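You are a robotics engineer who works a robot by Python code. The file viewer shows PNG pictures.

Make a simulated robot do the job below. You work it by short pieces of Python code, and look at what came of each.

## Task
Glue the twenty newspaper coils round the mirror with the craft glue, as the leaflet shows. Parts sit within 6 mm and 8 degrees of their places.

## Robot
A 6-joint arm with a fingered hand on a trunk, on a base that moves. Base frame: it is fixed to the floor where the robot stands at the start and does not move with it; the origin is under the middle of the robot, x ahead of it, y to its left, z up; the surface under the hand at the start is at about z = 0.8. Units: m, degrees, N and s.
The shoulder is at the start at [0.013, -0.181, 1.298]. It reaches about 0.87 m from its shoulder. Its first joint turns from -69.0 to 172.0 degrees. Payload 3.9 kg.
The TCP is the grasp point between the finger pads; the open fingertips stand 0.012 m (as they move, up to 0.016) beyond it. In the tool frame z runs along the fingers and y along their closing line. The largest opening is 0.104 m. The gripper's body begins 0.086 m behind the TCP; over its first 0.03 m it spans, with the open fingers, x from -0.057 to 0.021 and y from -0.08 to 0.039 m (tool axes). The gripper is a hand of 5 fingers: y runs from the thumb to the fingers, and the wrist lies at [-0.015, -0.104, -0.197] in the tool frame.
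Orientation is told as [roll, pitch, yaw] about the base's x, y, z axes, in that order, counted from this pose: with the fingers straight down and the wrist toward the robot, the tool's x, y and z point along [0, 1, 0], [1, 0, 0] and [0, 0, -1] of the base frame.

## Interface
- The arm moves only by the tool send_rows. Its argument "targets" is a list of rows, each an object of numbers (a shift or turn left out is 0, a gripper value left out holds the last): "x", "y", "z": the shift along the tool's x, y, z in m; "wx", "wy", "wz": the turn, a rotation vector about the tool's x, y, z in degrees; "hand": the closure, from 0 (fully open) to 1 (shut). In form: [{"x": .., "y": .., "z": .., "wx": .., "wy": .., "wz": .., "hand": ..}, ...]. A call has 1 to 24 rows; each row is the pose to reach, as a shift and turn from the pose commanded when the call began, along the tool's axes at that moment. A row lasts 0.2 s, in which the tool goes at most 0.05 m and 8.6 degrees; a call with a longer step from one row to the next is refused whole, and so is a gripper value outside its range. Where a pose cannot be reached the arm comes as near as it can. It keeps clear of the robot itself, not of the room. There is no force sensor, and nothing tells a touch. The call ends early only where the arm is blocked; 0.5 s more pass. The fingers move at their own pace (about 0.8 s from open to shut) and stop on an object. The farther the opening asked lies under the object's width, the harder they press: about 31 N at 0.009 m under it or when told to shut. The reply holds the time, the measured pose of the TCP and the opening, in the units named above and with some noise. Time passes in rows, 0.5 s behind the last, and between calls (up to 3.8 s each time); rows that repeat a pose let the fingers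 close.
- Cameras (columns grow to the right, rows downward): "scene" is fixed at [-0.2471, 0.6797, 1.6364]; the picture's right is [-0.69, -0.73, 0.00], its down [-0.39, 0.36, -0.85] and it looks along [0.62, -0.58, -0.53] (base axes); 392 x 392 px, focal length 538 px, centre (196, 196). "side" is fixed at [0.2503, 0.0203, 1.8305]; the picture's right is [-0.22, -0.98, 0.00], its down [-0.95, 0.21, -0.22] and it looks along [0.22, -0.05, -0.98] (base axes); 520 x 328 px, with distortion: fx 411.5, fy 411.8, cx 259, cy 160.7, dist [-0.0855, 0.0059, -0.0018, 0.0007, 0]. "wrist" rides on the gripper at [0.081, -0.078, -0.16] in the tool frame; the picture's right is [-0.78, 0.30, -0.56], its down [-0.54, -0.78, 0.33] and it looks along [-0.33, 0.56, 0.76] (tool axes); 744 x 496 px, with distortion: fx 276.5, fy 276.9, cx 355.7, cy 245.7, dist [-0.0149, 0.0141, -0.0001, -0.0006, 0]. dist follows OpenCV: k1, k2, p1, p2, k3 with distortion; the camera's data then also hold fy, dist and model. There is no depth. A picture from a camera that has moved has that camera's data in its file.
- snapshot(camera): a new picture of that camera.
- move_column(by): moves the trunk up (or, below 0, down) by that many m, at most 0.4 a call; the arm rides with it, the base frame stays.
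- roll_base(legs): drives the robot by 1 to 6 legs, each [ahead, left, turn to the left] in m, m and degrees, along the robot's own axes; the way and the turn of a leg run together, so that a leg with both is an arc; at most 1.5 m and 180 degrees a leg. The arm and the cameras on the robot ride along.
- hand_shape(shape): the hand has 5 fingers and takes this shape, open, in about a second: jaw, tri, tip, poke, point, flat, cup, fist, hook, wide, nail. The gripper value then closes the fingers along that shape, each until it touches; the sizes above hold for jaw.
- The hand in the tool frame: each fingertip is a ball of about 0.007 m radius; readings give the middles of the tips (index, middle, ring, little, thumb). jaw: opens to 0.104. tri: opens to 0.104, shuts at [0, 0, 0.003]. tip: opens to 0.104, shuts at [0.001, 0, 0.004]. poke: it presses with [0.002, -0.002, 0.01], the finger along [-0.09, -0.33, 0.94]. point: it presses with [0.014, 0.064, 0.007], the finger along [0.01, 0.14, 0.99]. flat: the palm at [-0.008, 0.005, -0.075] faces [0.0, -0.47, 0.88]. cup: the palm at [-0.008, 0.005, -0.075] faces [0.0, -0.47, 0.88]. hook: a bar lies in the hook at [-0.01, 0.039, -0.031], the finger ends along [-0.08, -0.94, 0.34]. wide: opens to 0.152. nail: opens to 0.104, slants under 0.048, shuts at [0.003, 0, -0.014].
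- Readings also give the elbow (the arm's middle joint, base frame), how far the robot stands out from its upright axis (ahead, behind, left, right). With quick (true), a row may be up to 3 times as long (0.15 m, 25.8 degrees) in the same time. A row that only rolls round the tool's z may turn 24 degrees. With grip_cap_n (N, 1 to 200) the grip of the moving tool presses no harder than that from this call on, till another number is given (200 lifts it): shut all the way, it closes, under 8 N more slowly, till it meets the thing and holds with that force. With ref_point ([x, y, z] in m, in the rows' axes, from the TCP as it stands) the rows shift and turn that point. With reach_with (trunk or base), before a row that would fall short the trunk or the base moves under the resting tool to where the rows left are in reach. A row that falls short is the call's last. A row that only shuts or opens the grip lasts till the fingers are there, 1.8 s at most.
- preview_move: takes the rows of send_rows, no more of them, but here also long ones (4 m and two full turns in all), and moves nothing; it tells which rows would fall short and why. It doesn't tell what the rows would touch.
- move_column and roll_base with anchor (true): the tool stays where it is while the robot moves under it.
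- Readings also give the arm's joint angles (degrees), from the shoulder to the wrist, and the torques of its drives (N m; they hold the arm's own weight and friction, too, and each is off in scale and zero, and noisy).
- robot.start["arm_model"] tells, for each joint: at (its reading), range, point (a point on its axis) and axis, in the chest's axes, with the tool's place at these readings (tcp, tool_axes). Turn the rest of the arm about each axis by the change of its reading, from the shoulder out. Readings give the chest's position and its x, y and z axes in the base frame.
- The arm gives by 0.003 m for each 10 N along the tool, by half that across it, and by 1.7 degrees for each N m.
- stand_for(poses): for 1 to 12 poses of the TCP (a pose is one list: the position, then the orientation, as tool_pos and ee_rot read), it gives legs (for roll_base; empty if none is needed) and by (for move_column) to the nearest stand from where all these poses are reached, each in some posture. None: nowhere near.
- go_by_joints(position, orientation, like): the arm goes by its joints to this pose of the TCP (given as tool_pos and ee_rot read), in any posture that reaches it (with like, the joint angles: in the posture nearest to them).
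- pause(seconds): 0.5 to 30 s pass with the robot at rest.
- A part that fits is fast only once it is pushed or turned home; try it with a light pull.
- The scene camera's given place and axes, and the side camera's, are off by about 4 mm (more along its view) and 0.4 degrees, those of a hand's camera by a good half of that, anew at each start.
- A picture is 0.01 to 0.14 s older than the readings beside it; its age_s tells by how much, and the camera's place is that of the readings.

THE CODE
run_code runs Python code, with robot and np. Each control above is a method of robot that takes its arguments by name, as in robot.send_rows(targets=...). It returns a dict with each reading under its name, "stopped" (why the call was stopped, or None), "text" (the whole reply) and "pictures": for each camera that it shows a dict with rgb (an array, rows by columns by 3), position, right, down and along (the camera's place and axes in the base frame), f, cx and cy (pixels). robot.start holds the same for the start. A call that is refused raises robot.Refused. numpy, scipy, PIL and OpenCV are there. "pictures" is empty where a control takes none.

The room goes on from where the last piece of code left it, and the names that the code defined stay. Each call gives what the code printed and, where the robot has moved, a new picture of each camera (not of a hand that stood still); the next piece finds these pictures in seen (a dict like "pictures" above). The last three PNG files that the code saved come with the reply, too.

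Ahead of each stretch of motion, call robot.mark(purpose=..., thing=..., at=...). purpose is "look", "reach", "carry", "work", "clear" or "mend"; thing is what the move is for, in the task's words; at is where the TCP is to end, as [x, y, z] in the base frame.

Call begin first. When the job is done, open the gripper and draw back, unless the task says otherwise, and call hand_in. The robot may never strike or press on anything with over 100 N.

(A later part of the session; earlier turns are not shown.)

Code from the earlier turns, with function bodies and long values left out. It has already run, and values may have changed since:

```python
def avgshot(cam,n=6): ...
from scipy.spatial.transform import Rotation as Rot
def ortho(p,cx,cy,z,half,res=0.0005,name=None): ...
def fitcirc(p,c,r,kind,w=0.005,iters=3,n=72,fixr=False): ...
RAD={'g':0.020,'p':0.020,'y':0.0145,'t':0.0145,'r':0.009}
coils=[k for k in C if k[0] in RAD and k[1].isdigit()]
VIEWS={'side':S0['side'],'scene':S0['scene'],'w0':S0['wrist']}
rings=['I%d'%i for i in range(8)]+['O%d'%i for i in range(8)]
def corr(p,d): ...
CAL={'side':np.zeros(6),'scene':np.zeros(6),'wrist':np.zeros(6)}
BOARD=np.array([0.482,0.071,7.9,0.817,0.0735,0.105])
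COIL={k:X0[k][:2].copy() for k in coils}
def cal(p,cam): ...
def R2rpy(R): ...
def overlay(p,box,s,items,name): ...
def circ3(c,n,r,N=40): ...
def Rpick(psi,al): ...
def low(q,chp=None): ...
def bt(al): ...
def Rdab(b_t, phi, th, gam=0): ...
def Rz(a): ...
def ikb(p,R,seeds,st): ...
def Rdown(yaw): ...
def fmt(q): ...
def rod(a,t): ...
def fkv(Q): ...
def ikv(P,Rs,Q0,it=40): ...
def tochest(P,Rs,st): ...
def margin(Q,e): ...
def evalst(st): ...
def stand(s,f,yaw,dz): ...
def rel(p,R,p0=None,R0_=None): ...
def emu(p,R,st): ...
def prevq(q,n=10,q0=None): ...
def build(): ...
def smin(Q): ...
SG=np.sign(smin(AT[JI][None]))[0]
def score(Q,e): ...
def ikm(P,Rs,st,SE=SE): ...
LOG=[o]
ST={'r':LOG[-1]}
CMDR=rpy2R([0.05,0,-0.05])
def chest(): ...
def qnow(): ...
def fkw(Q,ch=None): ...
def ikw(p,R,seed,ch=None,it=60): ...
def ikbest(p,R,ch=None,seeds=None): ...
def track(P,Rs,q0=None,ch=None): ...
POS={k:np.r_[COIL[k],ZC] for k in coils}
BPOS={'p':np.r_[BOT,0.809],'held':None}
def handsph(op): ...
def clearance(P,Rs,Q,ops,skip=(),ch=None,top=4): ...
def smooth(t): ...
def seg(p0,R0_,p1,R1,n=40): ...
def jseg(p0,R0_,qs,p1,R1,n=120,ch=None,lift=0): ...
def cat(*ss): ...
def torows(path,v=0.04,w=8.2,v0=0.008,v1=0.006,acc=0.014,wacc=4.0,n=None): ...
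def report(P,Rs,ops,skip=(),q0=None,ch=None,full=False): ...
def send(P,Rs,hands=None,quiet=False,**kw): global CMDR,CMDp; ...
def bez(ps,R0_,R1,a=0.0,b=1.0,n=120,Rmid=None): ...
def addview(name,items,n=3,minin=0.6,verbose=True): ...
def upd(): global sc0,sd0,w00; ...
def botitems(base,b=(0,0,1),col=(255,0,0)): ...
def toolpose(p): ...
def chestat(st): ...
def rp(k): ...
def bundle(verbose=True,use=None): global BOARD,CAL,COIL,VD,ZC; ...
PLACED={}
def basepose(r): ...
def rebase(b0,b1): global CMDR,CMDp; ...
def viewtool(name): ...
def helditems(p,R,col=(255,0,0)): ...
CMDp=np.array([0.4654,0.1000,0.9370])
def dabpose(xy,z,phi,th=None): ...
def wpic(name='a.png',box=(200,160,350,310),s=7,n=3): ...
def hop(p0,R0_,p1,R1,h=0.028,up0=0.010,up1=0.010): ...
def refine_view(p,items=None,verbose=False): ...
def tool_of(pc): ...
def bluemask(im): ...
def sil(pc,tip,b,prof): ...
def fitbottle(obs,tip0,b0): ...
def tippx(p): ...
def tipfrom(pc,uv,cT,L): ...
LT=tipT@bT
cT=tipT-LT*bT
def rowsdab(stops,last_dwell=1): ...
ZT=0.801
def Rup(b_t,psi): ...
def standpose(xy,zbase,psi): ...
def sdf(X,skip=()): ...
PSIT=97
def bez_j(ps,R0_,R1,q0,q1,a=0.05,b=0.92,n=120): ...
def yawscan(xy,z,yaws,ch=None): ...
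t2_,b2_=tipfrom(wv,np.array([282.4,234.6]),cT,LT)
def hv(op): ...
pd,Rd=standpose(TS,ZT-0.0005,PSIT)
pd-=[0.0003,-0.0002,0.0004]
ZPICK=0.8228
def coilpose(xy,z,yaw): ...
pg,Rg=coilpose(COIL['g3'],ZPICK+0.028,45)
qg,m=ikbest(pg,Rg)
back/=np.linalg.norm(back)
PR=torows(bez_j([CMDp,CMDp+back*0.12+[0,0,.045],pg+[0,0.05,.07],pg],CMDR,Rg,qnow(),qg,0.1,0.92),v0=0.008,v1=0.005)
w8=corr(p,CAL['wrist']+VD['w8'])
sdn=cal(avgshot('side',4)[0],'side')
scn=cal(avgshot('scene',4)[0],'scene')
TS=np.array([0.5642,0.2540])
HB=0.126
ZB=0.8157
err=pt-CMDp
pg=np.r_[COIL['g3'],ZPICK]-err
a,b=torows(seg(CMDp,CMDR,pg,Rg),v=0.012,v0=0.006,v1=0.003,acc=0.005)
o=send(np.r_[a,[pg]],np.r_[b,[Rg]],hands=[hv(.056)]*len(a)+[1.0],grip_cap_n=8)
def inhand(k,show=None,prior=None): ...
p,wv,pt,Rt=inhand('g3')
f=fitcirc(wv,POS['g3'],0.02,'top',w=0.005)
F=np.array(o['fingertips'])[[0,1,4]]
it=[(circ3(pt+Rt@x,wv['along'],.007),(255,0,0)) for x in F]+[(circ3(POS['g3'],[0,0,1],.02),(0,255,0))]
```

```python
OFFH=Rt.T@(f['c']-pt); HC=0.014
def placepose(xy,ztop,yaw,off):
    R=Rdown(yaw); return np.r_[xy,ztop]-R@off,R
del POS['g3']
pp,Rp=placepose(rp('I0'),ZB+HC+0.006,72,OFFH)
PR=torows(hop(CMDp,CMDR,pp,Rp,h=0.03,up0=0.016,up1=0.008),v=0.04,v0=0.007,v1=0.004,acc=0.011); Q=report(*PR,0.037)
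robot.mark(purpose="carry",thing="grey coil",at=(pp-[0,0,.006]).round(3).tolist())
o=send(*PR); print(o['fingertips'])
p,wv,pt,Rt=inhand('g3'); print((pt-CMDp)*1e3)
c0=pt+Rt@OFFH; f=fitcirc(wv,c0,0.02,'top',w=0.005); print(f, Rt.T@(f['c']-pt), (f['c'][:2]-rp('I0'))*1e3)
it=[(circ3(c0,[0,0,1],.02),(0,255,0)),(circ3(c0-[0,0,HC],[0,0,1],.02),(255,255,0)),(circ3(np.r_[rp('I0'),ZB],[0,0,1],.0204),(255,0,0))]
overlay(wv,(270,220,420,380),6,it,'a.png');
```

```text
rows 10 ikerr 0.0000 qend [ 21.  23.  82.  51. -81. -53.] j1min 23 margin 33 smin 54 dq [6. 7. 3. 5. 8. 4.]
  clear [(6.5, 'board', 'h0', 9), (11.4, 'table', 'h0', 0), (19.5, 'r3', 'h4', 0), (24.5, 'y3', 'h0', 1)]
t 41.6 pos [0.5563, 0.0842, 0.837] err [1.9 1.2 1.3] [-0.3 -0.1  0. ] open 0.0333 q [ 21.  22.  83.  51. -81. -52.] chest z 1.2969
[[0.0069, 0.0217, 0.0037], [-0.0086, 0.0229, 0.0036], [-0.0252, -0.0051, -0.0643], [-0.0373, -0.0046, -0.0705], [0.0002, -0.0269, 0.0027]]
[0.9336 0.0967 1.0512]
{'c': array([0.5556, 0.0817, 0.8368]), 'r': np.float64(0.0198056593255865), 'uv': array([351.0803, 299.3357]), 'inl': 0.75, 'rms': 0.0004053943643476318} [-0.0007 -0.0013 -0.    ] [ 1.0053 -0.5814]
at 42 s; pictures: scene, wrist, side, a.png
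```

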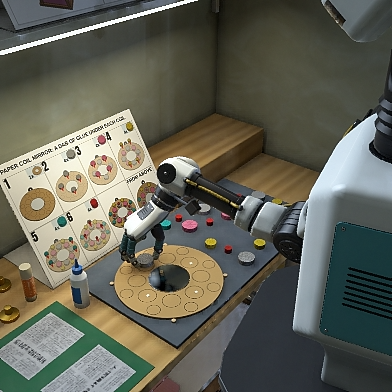

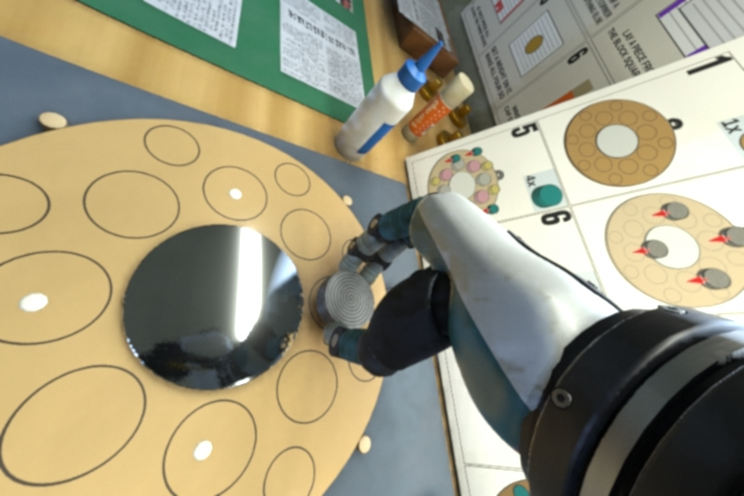

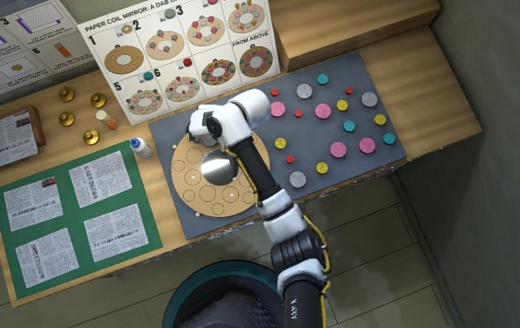

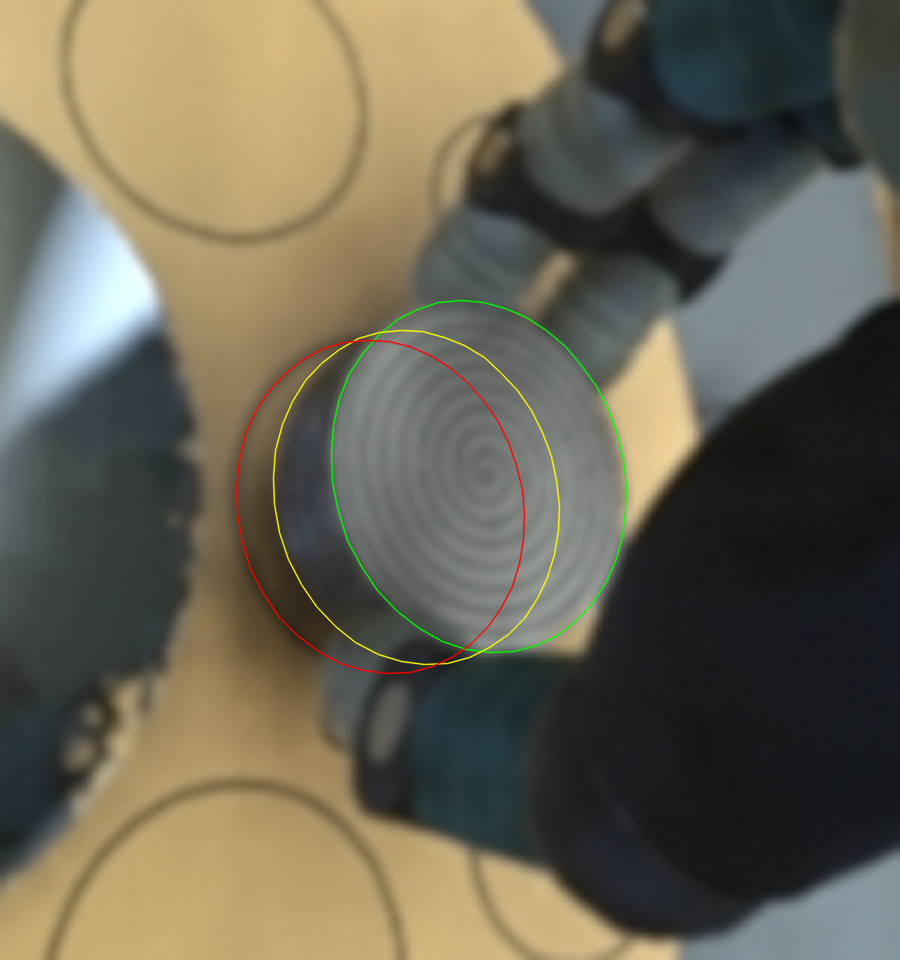

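```python
it=[]
for k in ('p3','p4','y4','g4','r4','t3'):
    for h,col in ((0,(0,255,0)),(.012,(255,255,0)),(.014,(255,0,0))): it.append((circ3(POS[k]-[0,0,h],[0,0,1],RAD[k[0]]),col))
w3=corr(VIEWS['w3'],CAL['wrist']+VD['w3'])
overlay(w3,(80,270,240,390),8,it,'a.png'); overlay(w3,(240,330,430,480),7,it,'b.png');
```

```text
at 42 s; pictures: a.png, b.png
```

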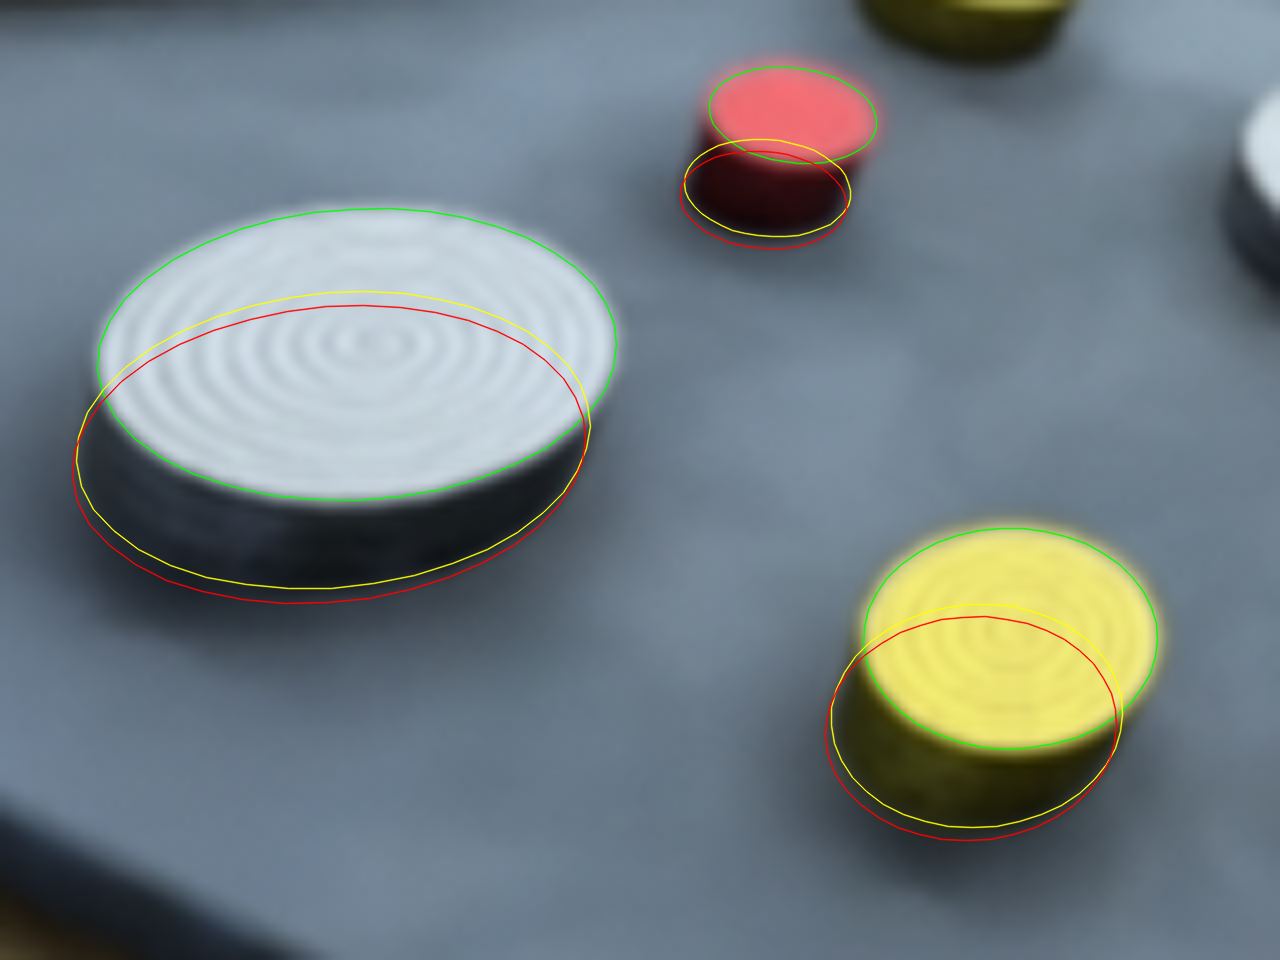

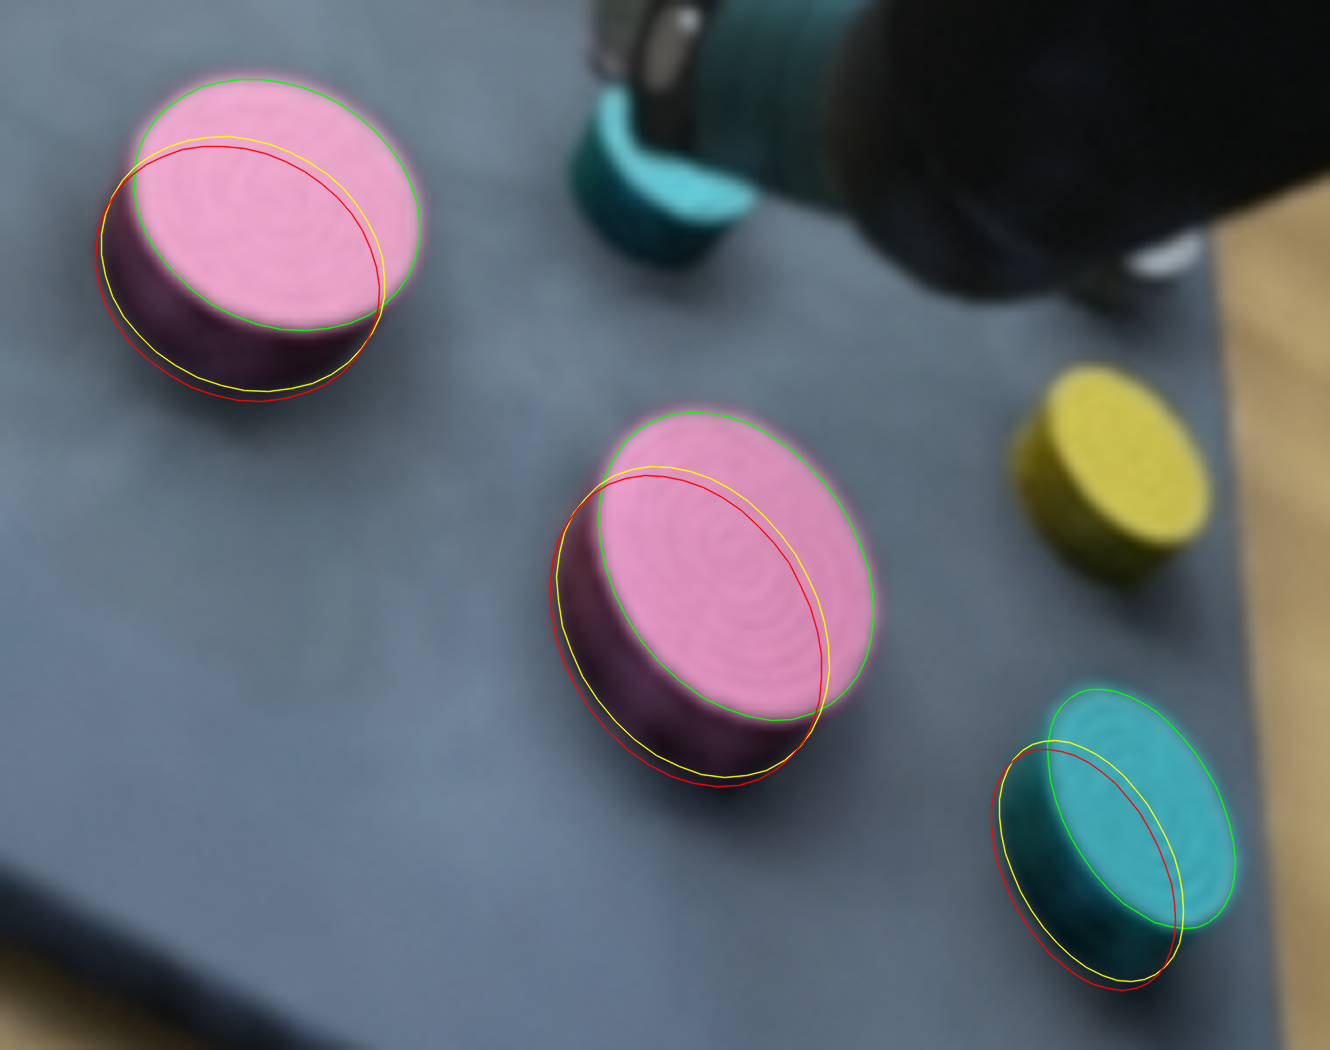

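```python
HC=0.012; OFFH=Rt.T@(f['c']-pt); err=pt-CMDp
pp,Rp=placepose(rp('I0'),ZB+HC-0.0012,72,OFFH); pp-=err
robot.mark(purpose="work",thing="grey coil, pressed on its dab",at=pp.round(3).tolist())
a,b=torows(seg(CMDp,CMDR,pp,Rp),v=0.005,v0=0.004,v1=0.002,acc=0.003)
o=send(np.r_[a,[pp]*2],np.r_[b,[Rp]*2]); print(o['fingertips'],o['joint torques'],LOG[-2]['joint torques'])
p,wv,pt,Rt=inhand('g3'); print((pt-CMDp)*1e3,pt)
c0=np.r_[rp('I0'),ZB+HC]; f=fitcirc(wv,c0,0.02,'top',w=0.005); print(f, Rt.T@(f['c']-pt), (f['c'][:2]-rp('I0'))*1e3)
it=[(circ3(c0,[0,0,1],.02),(0,255,0)),(circ3(np.r_[rp('I0'),ZB],[0,0,1],.0204),(255,0,0))]
overlay(wv,(270,220,420,380),6,it,'a.png');
```

```text
t 42.6 pos [0.5531, 0.0844, 0.8279] err [-0.3  0.8  2.5] [-0.2 -0.3 -0.1] open 0.0332 q [ 20.  22.  82.  50. -80. -53.] chest z 1.2969
[[0.0069, 0.0217, 0.0037], [-0.0086, 0.0229, 0.0036], [-0.0252, -0.0051, -0.0643], [-0.0373, -0.0046, -0.0705], [0.0002, -0.0269, 0.0027]] [14.0, 8.54, -0.07, 7.06, -0.12, 0.26, 0.04] [16.94, 8.2, -0.12, 8.14, -0.26, 0.43, 0.06]
[ 0.164  -0.0117  2.9824] [0.5536 0.0836 0.8284]
{'c': array([0.5545, 0.0824, 0.8277]), 'r': np.float64(0.02012284924439244), 'uv': array([351.3315, 299.2336]), 'inl': 0.75, 'rms': 0.00031992338255568825} [-0.0012 -0.0008  0.0007] [-0.1092  0.218 ]
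at 43 s; pictures: scene, wrist, side, a.png
```

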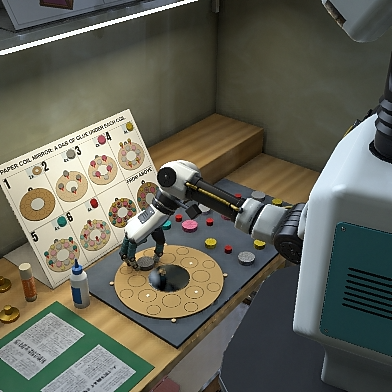

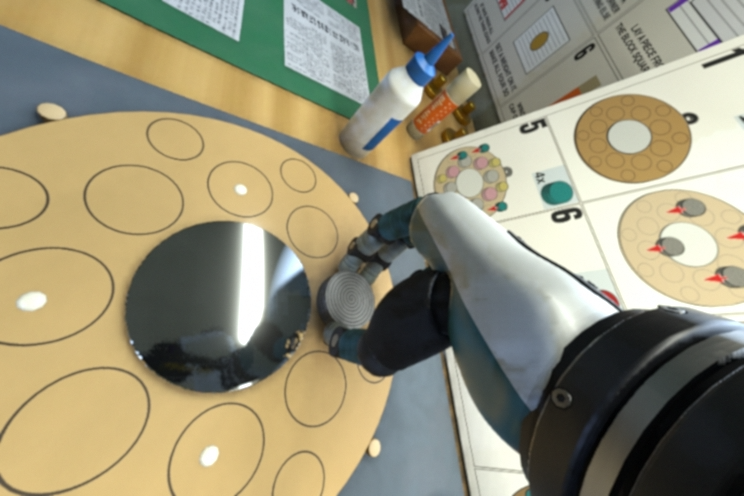

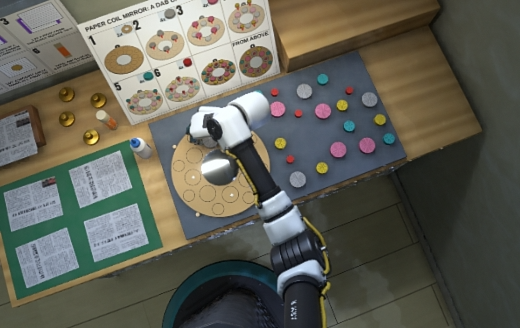

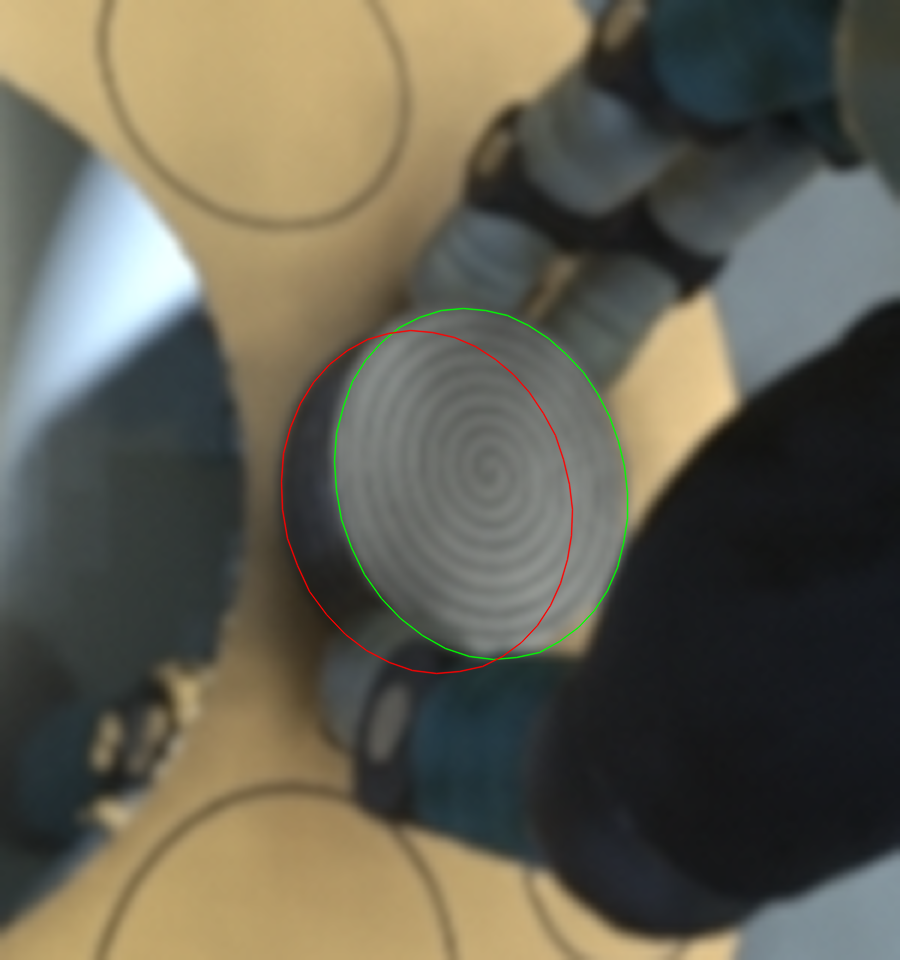

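```python
PP0=CMDp.copy(); c_before=f['c'].copy(); uv_before=f['uv'].copy(); pt_before=pt.copy()
robot.mark(purpose="work",thing="grey coil, light pull to check the glue",at=PP0.round(3).tolist())
p1=PP0+[0,0,0.0019]; p2=p1+Rp[:,1]*0.002
o=send(np.array([p1,p2]),np.array([Rp,Rp])); print(o['fingertips'],o['joint torques'])
p,wv,pt,Rt=inhand('g3'); print('tool moved',Rt.T@(pt-pt_before)*1e3)
f=fitcirc(wv,c0,0.02,'top',w=0.005); print(f['uv']-uv_before,'coil moved',Rt.T@(f['c']-c_before)*1e3,f['inl'])
overlay(wv,(270,220,420,380),6,it,'a.png');
```

```text
t 43.3 pos [0.5534, 0.0846, 0.8288] err [-0.6 -0.9  1.5] [-0.2 -0.2 -0.1] open 0.0331 q [ 21.  22.  82.  50. -80. -53.] chest z 1.2969
[[0.0069, 0.0217, 0.0037], [-0.0086, 0.0229, 0.0036], [-0.0252, -0.0051, -0.0643], [-0.0373, -0.0046, -0.0705], [0.0002, -0.0269, 0.0027]] [16.75, 7.18, -0.15, 7.46, -0.16, 0.37, 0.05]
tool moved [ 0.2426  0.8318 -0.367 ]
[-0.3843  0.1352] coil moved [ 0.3033  0.77   -0.001 ] 0.7361111111111112
at 43 s; pictures: scene, wrist, side, a.png
```

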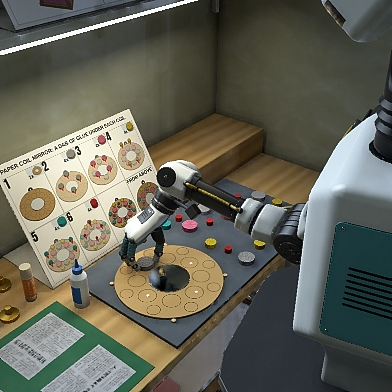

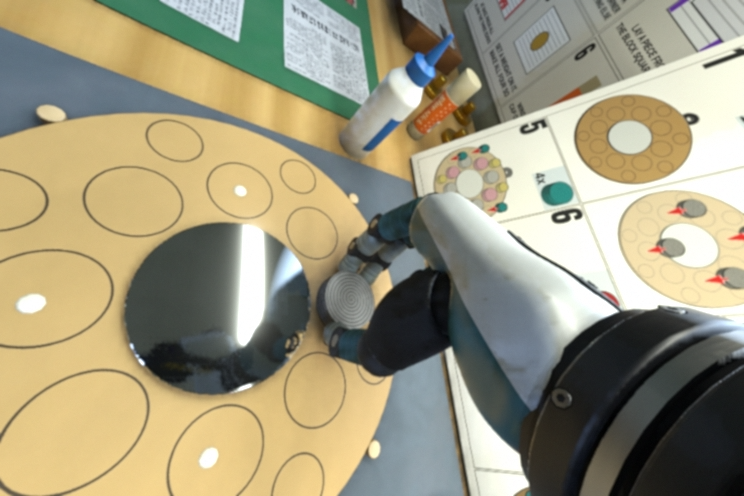

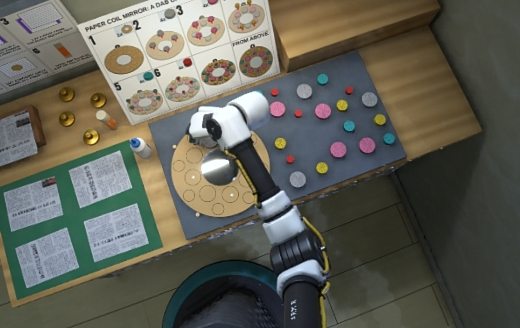

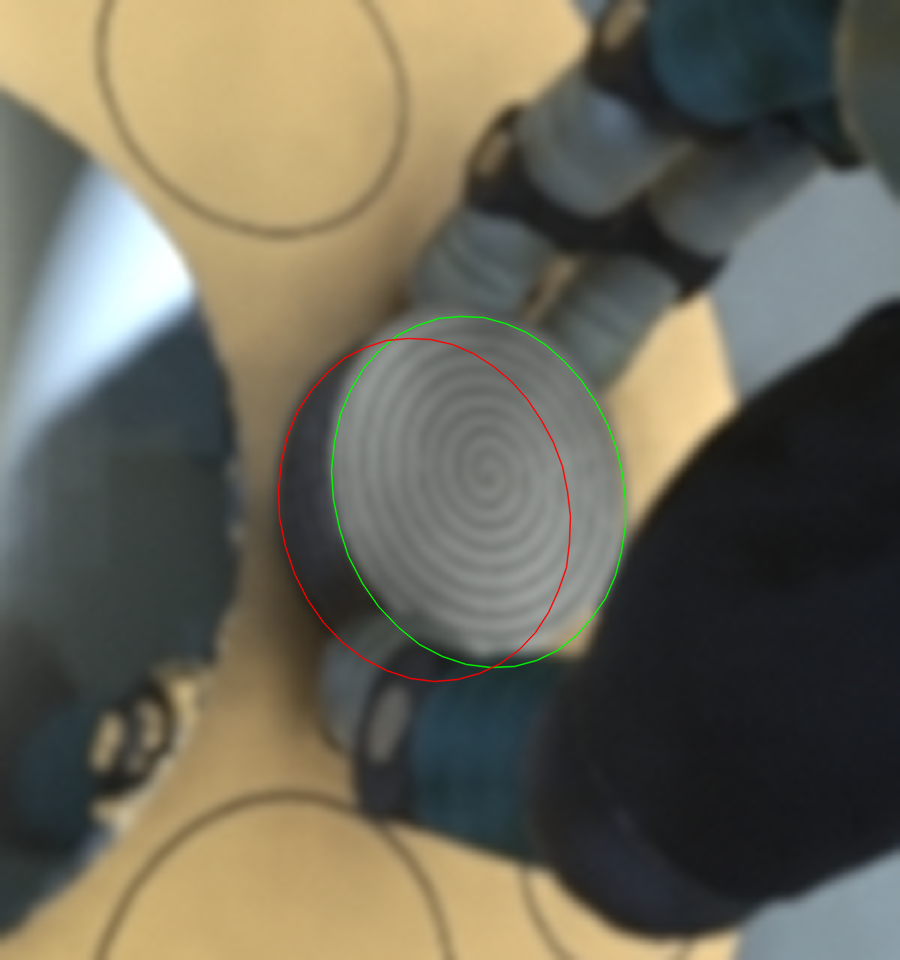

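```python
HC=0.0126; ERR=np.array([0,-0.0003,0.0009])
OPEN={'g':.054,'p':.054,'y':.041,'t':.041,'r':.031}; REL={'g':.045,'p':.045,'y':.032,'t':.032,'r':.022}; GRIP={'g':.036,'p':.036,'y':.024,'t':.024,'r':.014}
LAST={'k':None}
def plan_pick(k,yaw,zp=None,h=0.034,tilt=None,op=None):
    R=Rdown(yaw) if tilt is None else Rdown(yaw)@Rot.from_euler('xy',tilt,degrees=True).as_matrix()
    pg=np.r_[POS[k][:2],zp or ZPICK]+R[:,1]*0.0012+R[:,0]*0.0004-ERR
    a,b=torows(hop(CMDp,CMDR,pg,R,h=h,up0=0.014,up1=0.014),v=0.045,v0=0.008,v1=0.004,acc=0.013,w=8.5,wacc=8)
    rel_=REL[LAST['k'][0]]; op=op or OPEN[k[0]]
    P=np.r_[[CMDp],a,[pg]]; Rs=np.r_[[CMDR],b,[R]]; ops=np.array([rel_]*3+[op]*(len(a)-2)+[GRIP[k[0]]+0.002])
    H=[hv(x) for x in ops[:-1]]+[1.0]
    return P,Rs,ops,H
def check(P,Rs,ops,skip=(),minc=1.0,top=3):
    Q,E=track(P,Rs); dq=np.abs(np.diff(np.r_[[qnow()],Q],axis=0)).max(); cl=clearance(P,Rs,Q,ops,skip,top=top); sm=(smin(Q)*SG*1000).min()
    print('  rows',len(P),'ik %.4f'%E.max(),'qend',Q[-1].round(0),'j1min %.0f smin %.0f dq %.0f'%(Q[:,1].min(),sm,dq),cl)
    assert E.max()<1e-3 and Q[:,1].min()>-4 and sm>8 and dq<22 and cl[0][0]>minc, 'plan not ok'
def measure_held(k,name=None):
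    p,wv,pt,Rt=inhand(k); c0=POS[k].copy(); c0[:2]=pt[:2]
    f=fitcirc(wv,c0,RAD[k[0]],'top',w=0.005,fixr=True)
    off=Rt.T@(f['c']-pt); print('  track err',((pt-CMDp)*1e3).round(1),'in hand',(off*1e3).round(1),'inl %.2f'%f['inl'],'open',ST['r']['opening'])
    if name: overlay(wv,(280,230,420,370),4,[(circ3(f['c'],[0,0,1],RAD[k[0]]),(0,255,0))],name)
    return off,f
def do_pick(k,yaw,pre=None,name='a.png',minc=1.0,**kw):
    P,Rs,ops,H=plan_pick(k,yaw,**kw); print('pick',k)
    check(P[:-1],Rs[:-1],ops[:-1],skip=(k,LAST['k'],'table','board'),minc=minc)
    robot.mark(purpose="reach",thing=NAME[k[0]]+" coil",at=P[-1].round(3).tolist())
    if pre is not None: P=np.r_[pre[0],P];Rs=np.r_[pre[1],Rs];H=[1.0]*len(pre[0])+H
    send(P,Rs,hands=H,grip_cap_n=8)
    off,f=measure_held(k,name); LAST.update(k=k,off=off,Rrel=Rdown(yaw).T@CMDR); 
    assert abs(ST['r']['opening']-(GRIP[k[0]]-0.002))<0.005 and np.linalg.norm(off[:2])<0.005,'grip odd'
def do_place(ring,yaw,z0=None,xy=None,h=0.03,name='b.png',minc=1.0,press=0.0014):
    k=LAST['k']; z0=ZB if z0 is None else z0; xy=rp(ring) if xy is None else xy
    R=Rdown(yaw)@LAST['Rrel']; pp=np.r_[xy,z0+HC-press]-R@(LAST['off']+[-0.0002,-0.0004,0])-ERR
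    a,b=torows(hop(CMDp,CMDR,pp,R,h=h,up0=0.016,up1=0.016),v=0.045,v0=0.007,v1=0.0025,acc=0.011,w=8.5,wacc=8)
    P=np.r_[a,[pp]*2]; Rs=np.r_[b,[R]*2]; print('place',k,'on',ring)
    under=[x for x in PLACED if PLACED[x]==ring]
    check(P,Rs,np.r_[[GRIP[k[0]]]*len(a),[REL[k[0]]]*2],skip=[k,'table','board']+under,minc=minc)
    robot.mark(purpose="carry",thing=NAME[k[0]]+" coil",at=pp.round(3).tolist())
    POS.pop(k); send(P,Rs)
    PLACED[k]=ring; p,wv,pt,Rt=inhand(k); c0=np.r_[xy,z0+HC]; f=fitcirc(wv,c0,RAD[k[0]],'top',w=0.005,fixr=True)
    POS[k]=f['c'] if f else c0
    print('  track err',((pt-CMDp)*1e3).round(1),'off ring',None if f is None else ((f['c']-c0)[:2]*1e3).round(1),'inl %.2f'%(f['inl'] if f else 0),'open',ST['r']['opening'])
    if name: overlay(wv,(260,215,420,375),4,[(circ3(c0,[0,0,1],RAD[k[0]]),(0,255,0))],name)
NAME=dict(g='grey',p='pink',y='yellow',t='teal',r='red')
PLACED['g3']='I0'; POS['g3']=np.r_[c_before[:2],ZB+HC]; LAST['k']='g3'
robot.mark(purpose="work",thing="grey coil, pressed on its dab",at=PP0.round(3).tolist())
send(np.array([PP0,PP0]),np.array([Rp,Rp]))
do_pick('g4',0)
```

```text
t 43.8 pos [0.5533, 0.0842, 0.8285] err [-0.1  0.6  3.1] [-0.1 -0.1  0.1] open 0.0331 q [ 20.  22.  82.  51. -80. -53.] chest z 1.2969
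pick g4
  rows 13 ik 0.0000 qend [-39.  52. 115.   6. -45.  62.] j1min 22 smin 29 dq 18 [(2.5, 'r4', 'h1', 12), (30.7, 'y3', 'h4', 9), (37.0, 'y4', 'h25', 12)]
t 49.4 pos [0.4076, -0.1111, 0.8249] err [-2.  -1.5  3. ] [-0.1 -0.2  0.1] open 0.033 q [-39.  52. 116.   5. -46.  63.] chest z 1.2979
  track err [-1.3 -1.1  2.2] in hand [ 1.2 -1.3  1.3] inl 0.96 open 0.033
at 49 s; pictures: scene, wrist, side, a.png
```

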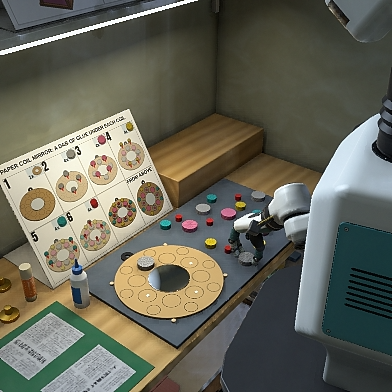

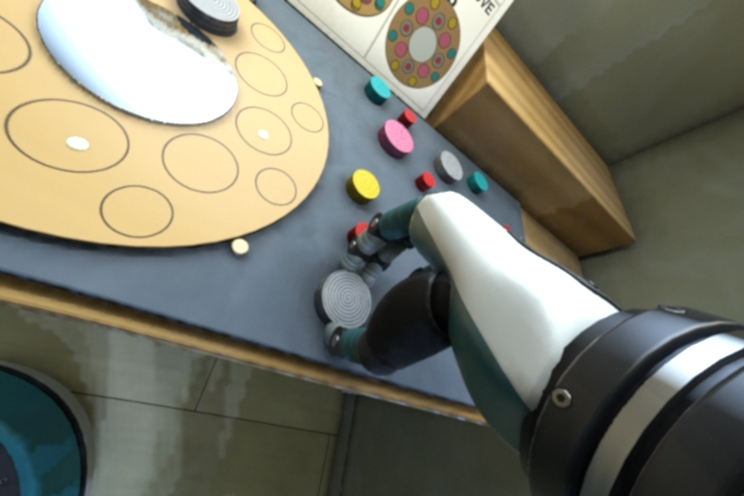

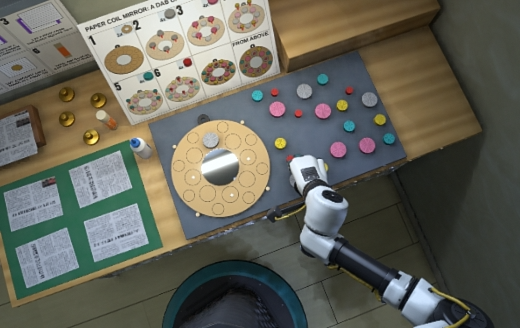

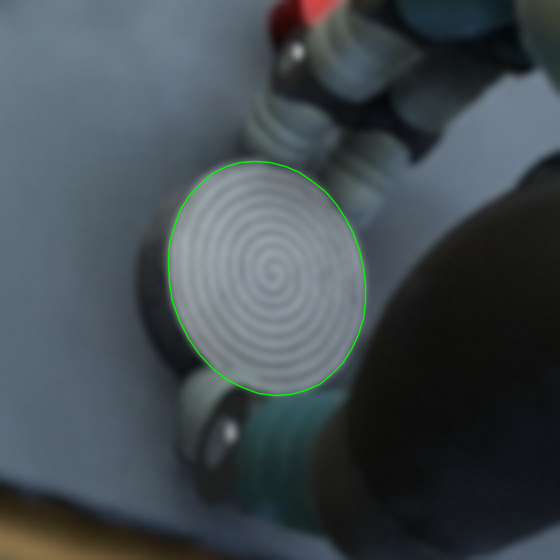

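```python
ERR=np.array([-0.0003,-0.0004,0.0014])
do_place('I4',72)
```

```text
place g4 on I4
  rows 15 ik 0.0000 qend [ -8.  31. 114.  54. -72. -40.] j1min 31 smin 24 dq 15 [(12.5, 'r4', 'h0', 0), (38.0, 'y4', 'h4', 0), (47.9, 'y3', 'h1', 0)]
t 52.5 pos [0.4094, 0.0627, 0.8285] err [-1.2 -0.3  1.7] [ 0.  -0.2 -0. ] open 0.0324 q [ -9.  31. 115.  54. -72. -39.] chest z 1.297
  track err [-0.7  0.3  2.7] off ring [-0.   1.3] inl 0.67 open 0.0324
at 53 s; pictures: scene, wrist, side, b.png
```

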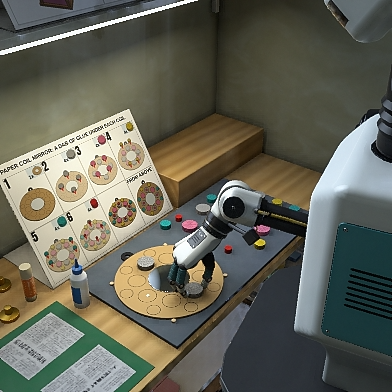

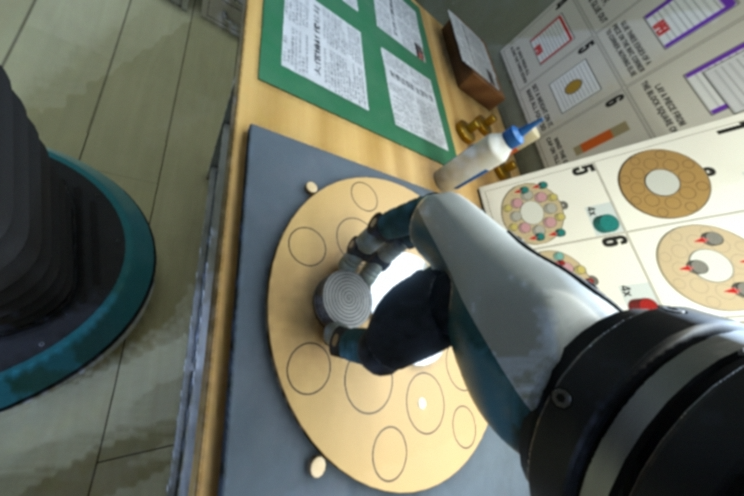

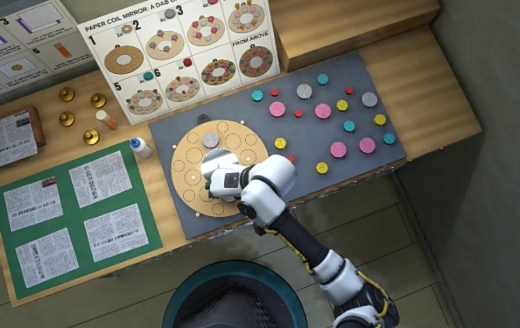

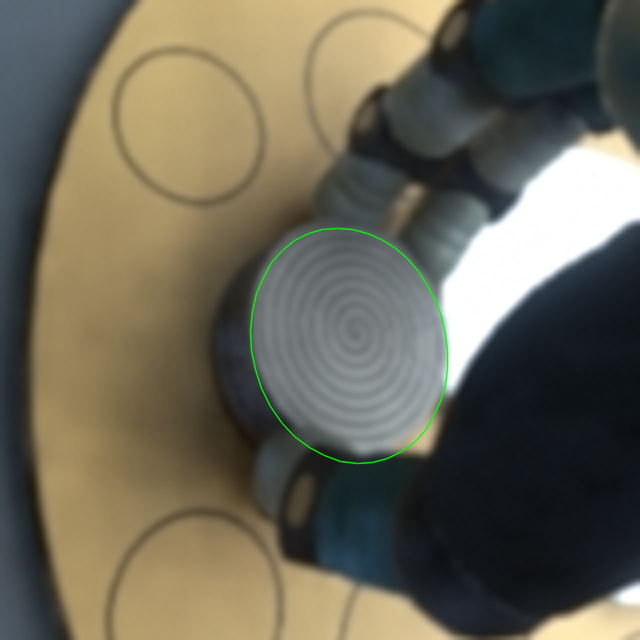

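```python
do_pick('g2',-35)
do_place('I6',8)
```

```text
pick g2
  rows 18 ik 0.0000 qend [  8.  49.  56.  25. -46.  44.] j1min 31 smin 31 dq 12 [(17.3, 't4', 'h8', 14), (18.3, 'y1', 'h0', 13), (22.5, 'p2', 'h0', 11)]
t 58.1 pos [0.5793, -0.3438, 0.8221] err [3.5 0.9 0.7] [-0.1 -0.1  0.1] open 0.0378 q [  6.  50.  59.  25. -46.  46.] chest z 1.2974
  track err [2.5 0.2 0.8] in hand [-2.3  0.5 -0.6] inl 0.89 open 0.0378
place g2 on I6
  rows 14 ik 0.0000 qend [ -6.  22. 107.   9. -64.  21.] j1min 22 smin 57 dq 9 [(16.6, 'y1', 'h4', 3), (18.1, 'p2', 'h0', 4), (18.8, 't4', 'h8', 2)]
t 61.2 pos [0.4935, 0.0011, 0.8291] err [ 1.5 -0.6  4.2] [-0.1 -0.3 -0. ] open 0.0321 q [ -6.  22. 107.   9. -64.  22.] chest z 1.2968
  track err [ 1.3 -1.   3.4] off ring [ 1.  -1.1] inl 0.78 open 0.0321
at 61 s; pictures: scene, wrist, side, a.png, b.png
```

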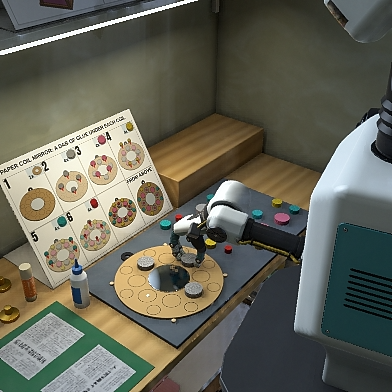

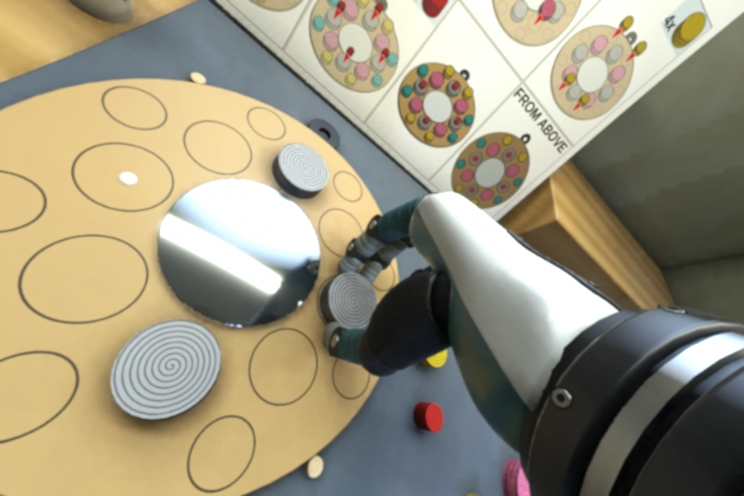

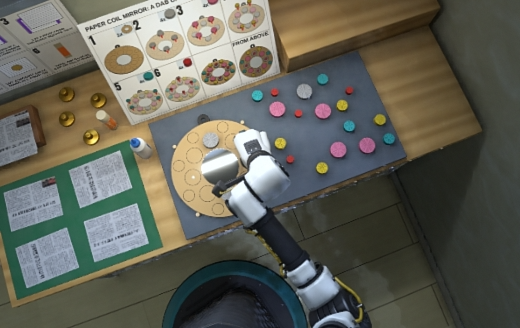

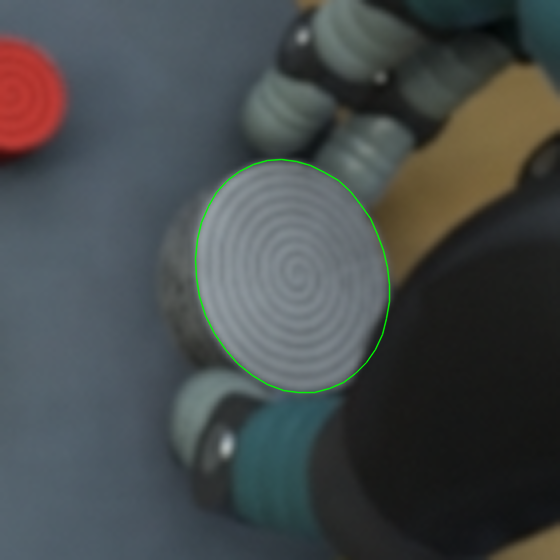

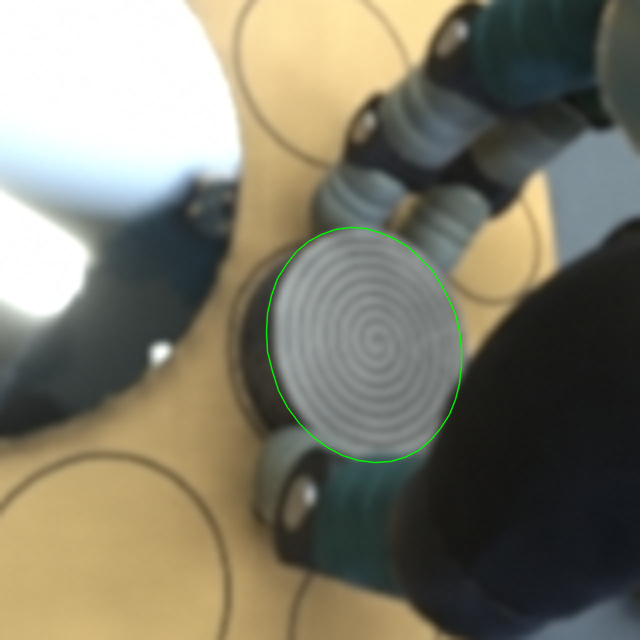

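```python
do_pick('g1',5)
do_place('I2',55)
```

```text
pick g1
  rows 10 ik 0.0000 qend [ 19.  40.  61.  39. -49.  -3.] j1min 22 smin 61 dq 10 [(9.2, 'box', 'h3', 9), (17.2, 'p2', 'h8', 9), (18.1, 'r3', 'h8', 7)]
t 65.8 pos [0.6343, -0.1804, 0.8221] err [0.2 1.4 0.7] [ 0.3 -0.3  0.1] open 0.0369 q [ 17.  40.  64.  39. -49.  -1.] chest z 1.2976
  track err [0.2 0.5 1. ] in hand [-1.2 -1.4 -0.4] inl 0.90 open 0.0369
place g1 on I2
  rows 15 ik 0.0000 qend [  5.   8. 104.  28. -76. -31.] j1min 8 smin 64 dq 7 [(9.3, 'box', 'h3', 0), (12.8, 'g3', 'h0', 7), (14.8, 'r3', 'h8', 2)]
t 69.2 pos [0.4718, 0.148, 0.8272] err [0.4 0.8 2.1] [0.2 0.1 0.2] open 0.0343 q [  5.   8. 104.  28. -77. -31.] chest z 1.2972
  track err [ 0.7 -0.1  2.9] off ring [ 1.6 -0.2] inl 0.69 open 0.0343
at 69 s; pictures: scene, wrist, side, a.png, b.png
```

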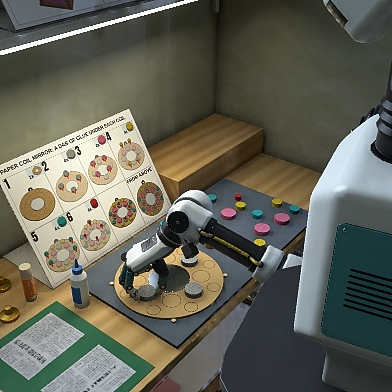

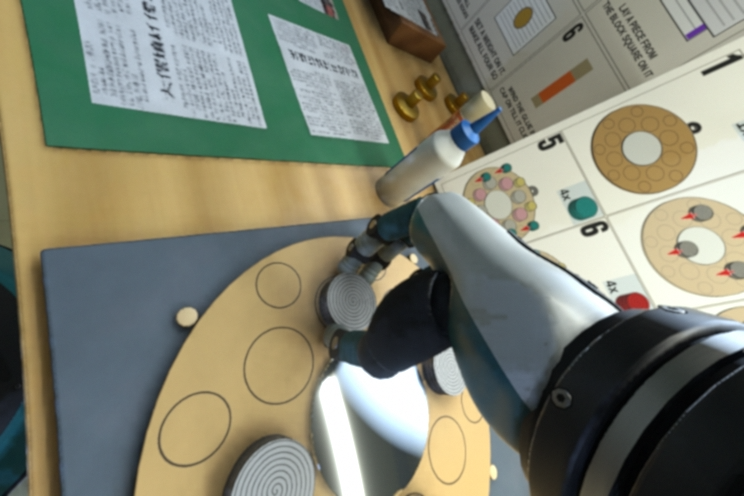

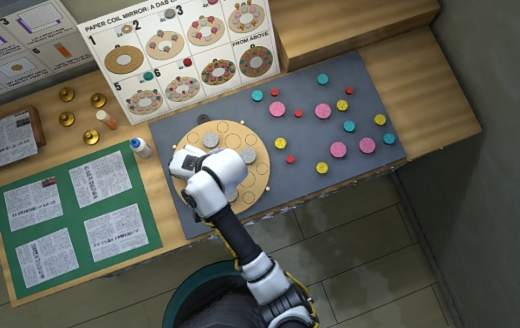

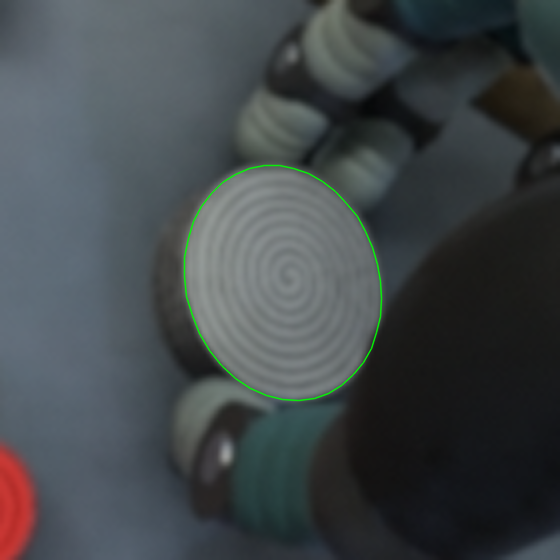

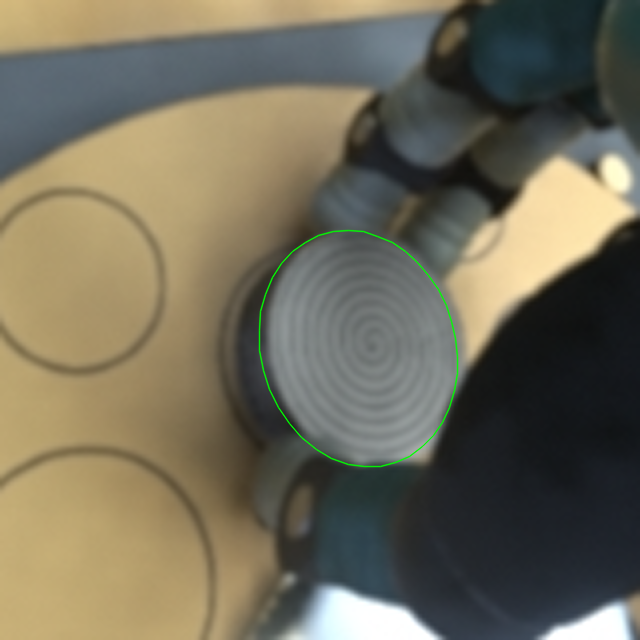

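```python
def board_survey(show='c.png',keys=None):
    s=cal(avgshot('side',6)[0],'side'); out={}
    for k in keys or PLACED:
        ring=PLACED[k]; z=ZB+HC*(2 if k[0]=='r' else 1); f=fitcirc(s,np.r_[rp(ring),z],RAD[k[0]],'edge' if k[0]!='g' else 'edge',w=0.004,fixr=True)
        out[k]=None if f is None else (ring,((f['c'][:2]-rp(ring))*1e3).round(1).tolist(),round(f['inl'],2))
    if show: ortho(s,*BOARD[:2],ZB+HC,0.14,0.0003,show)
    return out
P,Rs,ops,H=plan_pick('g3',72,zp=ZB+HC-0.0003,h=0.03)
check(P[:-1],Rs[:-1],ops[:-1],skip=('g3','g1','table','board'))
robot.mark(purpose="work",thing="first grey coil, light pull to check the glue",at=P[-1].round(3).tolist())
o=send(np.r_[P,P[-1:]],np.r_[Rs,Rs[-1:]],hands=H+[1.0],grip_cap_n=8); print(o['fingertips'])
p,wv,pt,Rt=inhand('g3'); c0=np.r_[rp('I0'),ZB+HC]; f=fitcirc(wv,c0,0.02,'top',w=0.005,fixr=True); print('off ring',(f['c']-c0)*1e3,'was',(POS['g3']-c0)*1e3, 'in hand',Rt.T@(f['c']-pt)*1e3)
c_before=f['c'].copy(); pt_before=pt.copy(); PP0=CMDp.copy(); Rp=CMDR.copy(); sd_b=avgshot('side',6)[0]
o=send(np.array([PP0-Rp[:,1]*0.0015,PP0-Rp[:,1]*0.003]),np.array([Rp,Rp])); print(o['fingertips'],o['joint torques'],LOG[-2]['joint torques'])
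p,wv,pt,Rt=inhand('g3'); f=fitcirc(wv,c0,0.02,'top',w=0.005,fixr=True); print('tool moved',Rt.T@(pt-pt_before)*1e3,'coil moved',Rt.T@(f['c']-c_before)*1e3,f['inl'])
sd_a=avgshot('side',6)[0]
for s_ in (sd_b,sd_a):
    s_=cal(s_,'side'); g=fitcirc(s_,np.r_[BOARD[:2],ZB],0.125,'edge',w=0.003,n=144); print('board',(g['c'][:2]-BOARD[:2])*1e3,g['inl'])
overlay(wv,(260,215,420,375),4,[(circ3(c0,[0,0,1],.02),(0,255,0))],'a.png');
```

```text
rows 7 ik 0.0000 qend [ 22.  22.  79.  51. -79. -55.] j1min 9 smin 89 dq 10 [(45.7, 'g2', 'h9', 6), (46.9, 'g4', 'h9', 0), (65.4, 'bottle', 'h7', 0)]
t 72.8 pos [0.5575, 0.0863, 0.8285] err [2.7 2.2 1.9] [ 0.4 -0.   0.2] open 0.0352 q [ 22.  22.  80.  51. -80. -54.] chest z 1.2975
[[0.0084, 0.0237, 0.0049], [-0.0095, 0.0201, 0.004], [-0.0255, -0.0068, -0.0562], [-0.0358, -0.0077, -0.0617], [-0.0001, -0.0308, 0.0024]]
off ring [-0.8834 -0.5718  0.    ] was [-0.1092  0.218   0.    ] in hand [ 2.7658 -4.4089  0.5275]
t 73.7 pos [0.5576, 0.0838, 0.829] err [3.8 2.5 2.4] [0.3 0.  0.3] open 0.0321 q [ 22.  22.  80.  51. -80. -54.] chest z 1.2971
[[0.009, 0.0203, 0.0039], [-0.0092, 0.0196, 0.0045], [-0.0248, -0.0071, -0.0614], [-0.0358, -0.008, -0.066], [-0.0001, -0.0279, 0.0027]] [12.64, 11.75, -0.18, 5.14, -1.17, -0.21, -0.09] [13.69, 9.1, -0.17, 5.44, -0.84, 0.09, -0.14]
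tool moved [-0.2787 -1.2125  0.6831] coil moved [-0.1205 -0.2513 -0.001 ] 0.7361111111111112
board [0.1531 0.0346] 0.6180555555555556
board [-0.1544 -0.3223] 0.6458333333333334
at 74 s; pictures: scene, wrist, side, a.png
```

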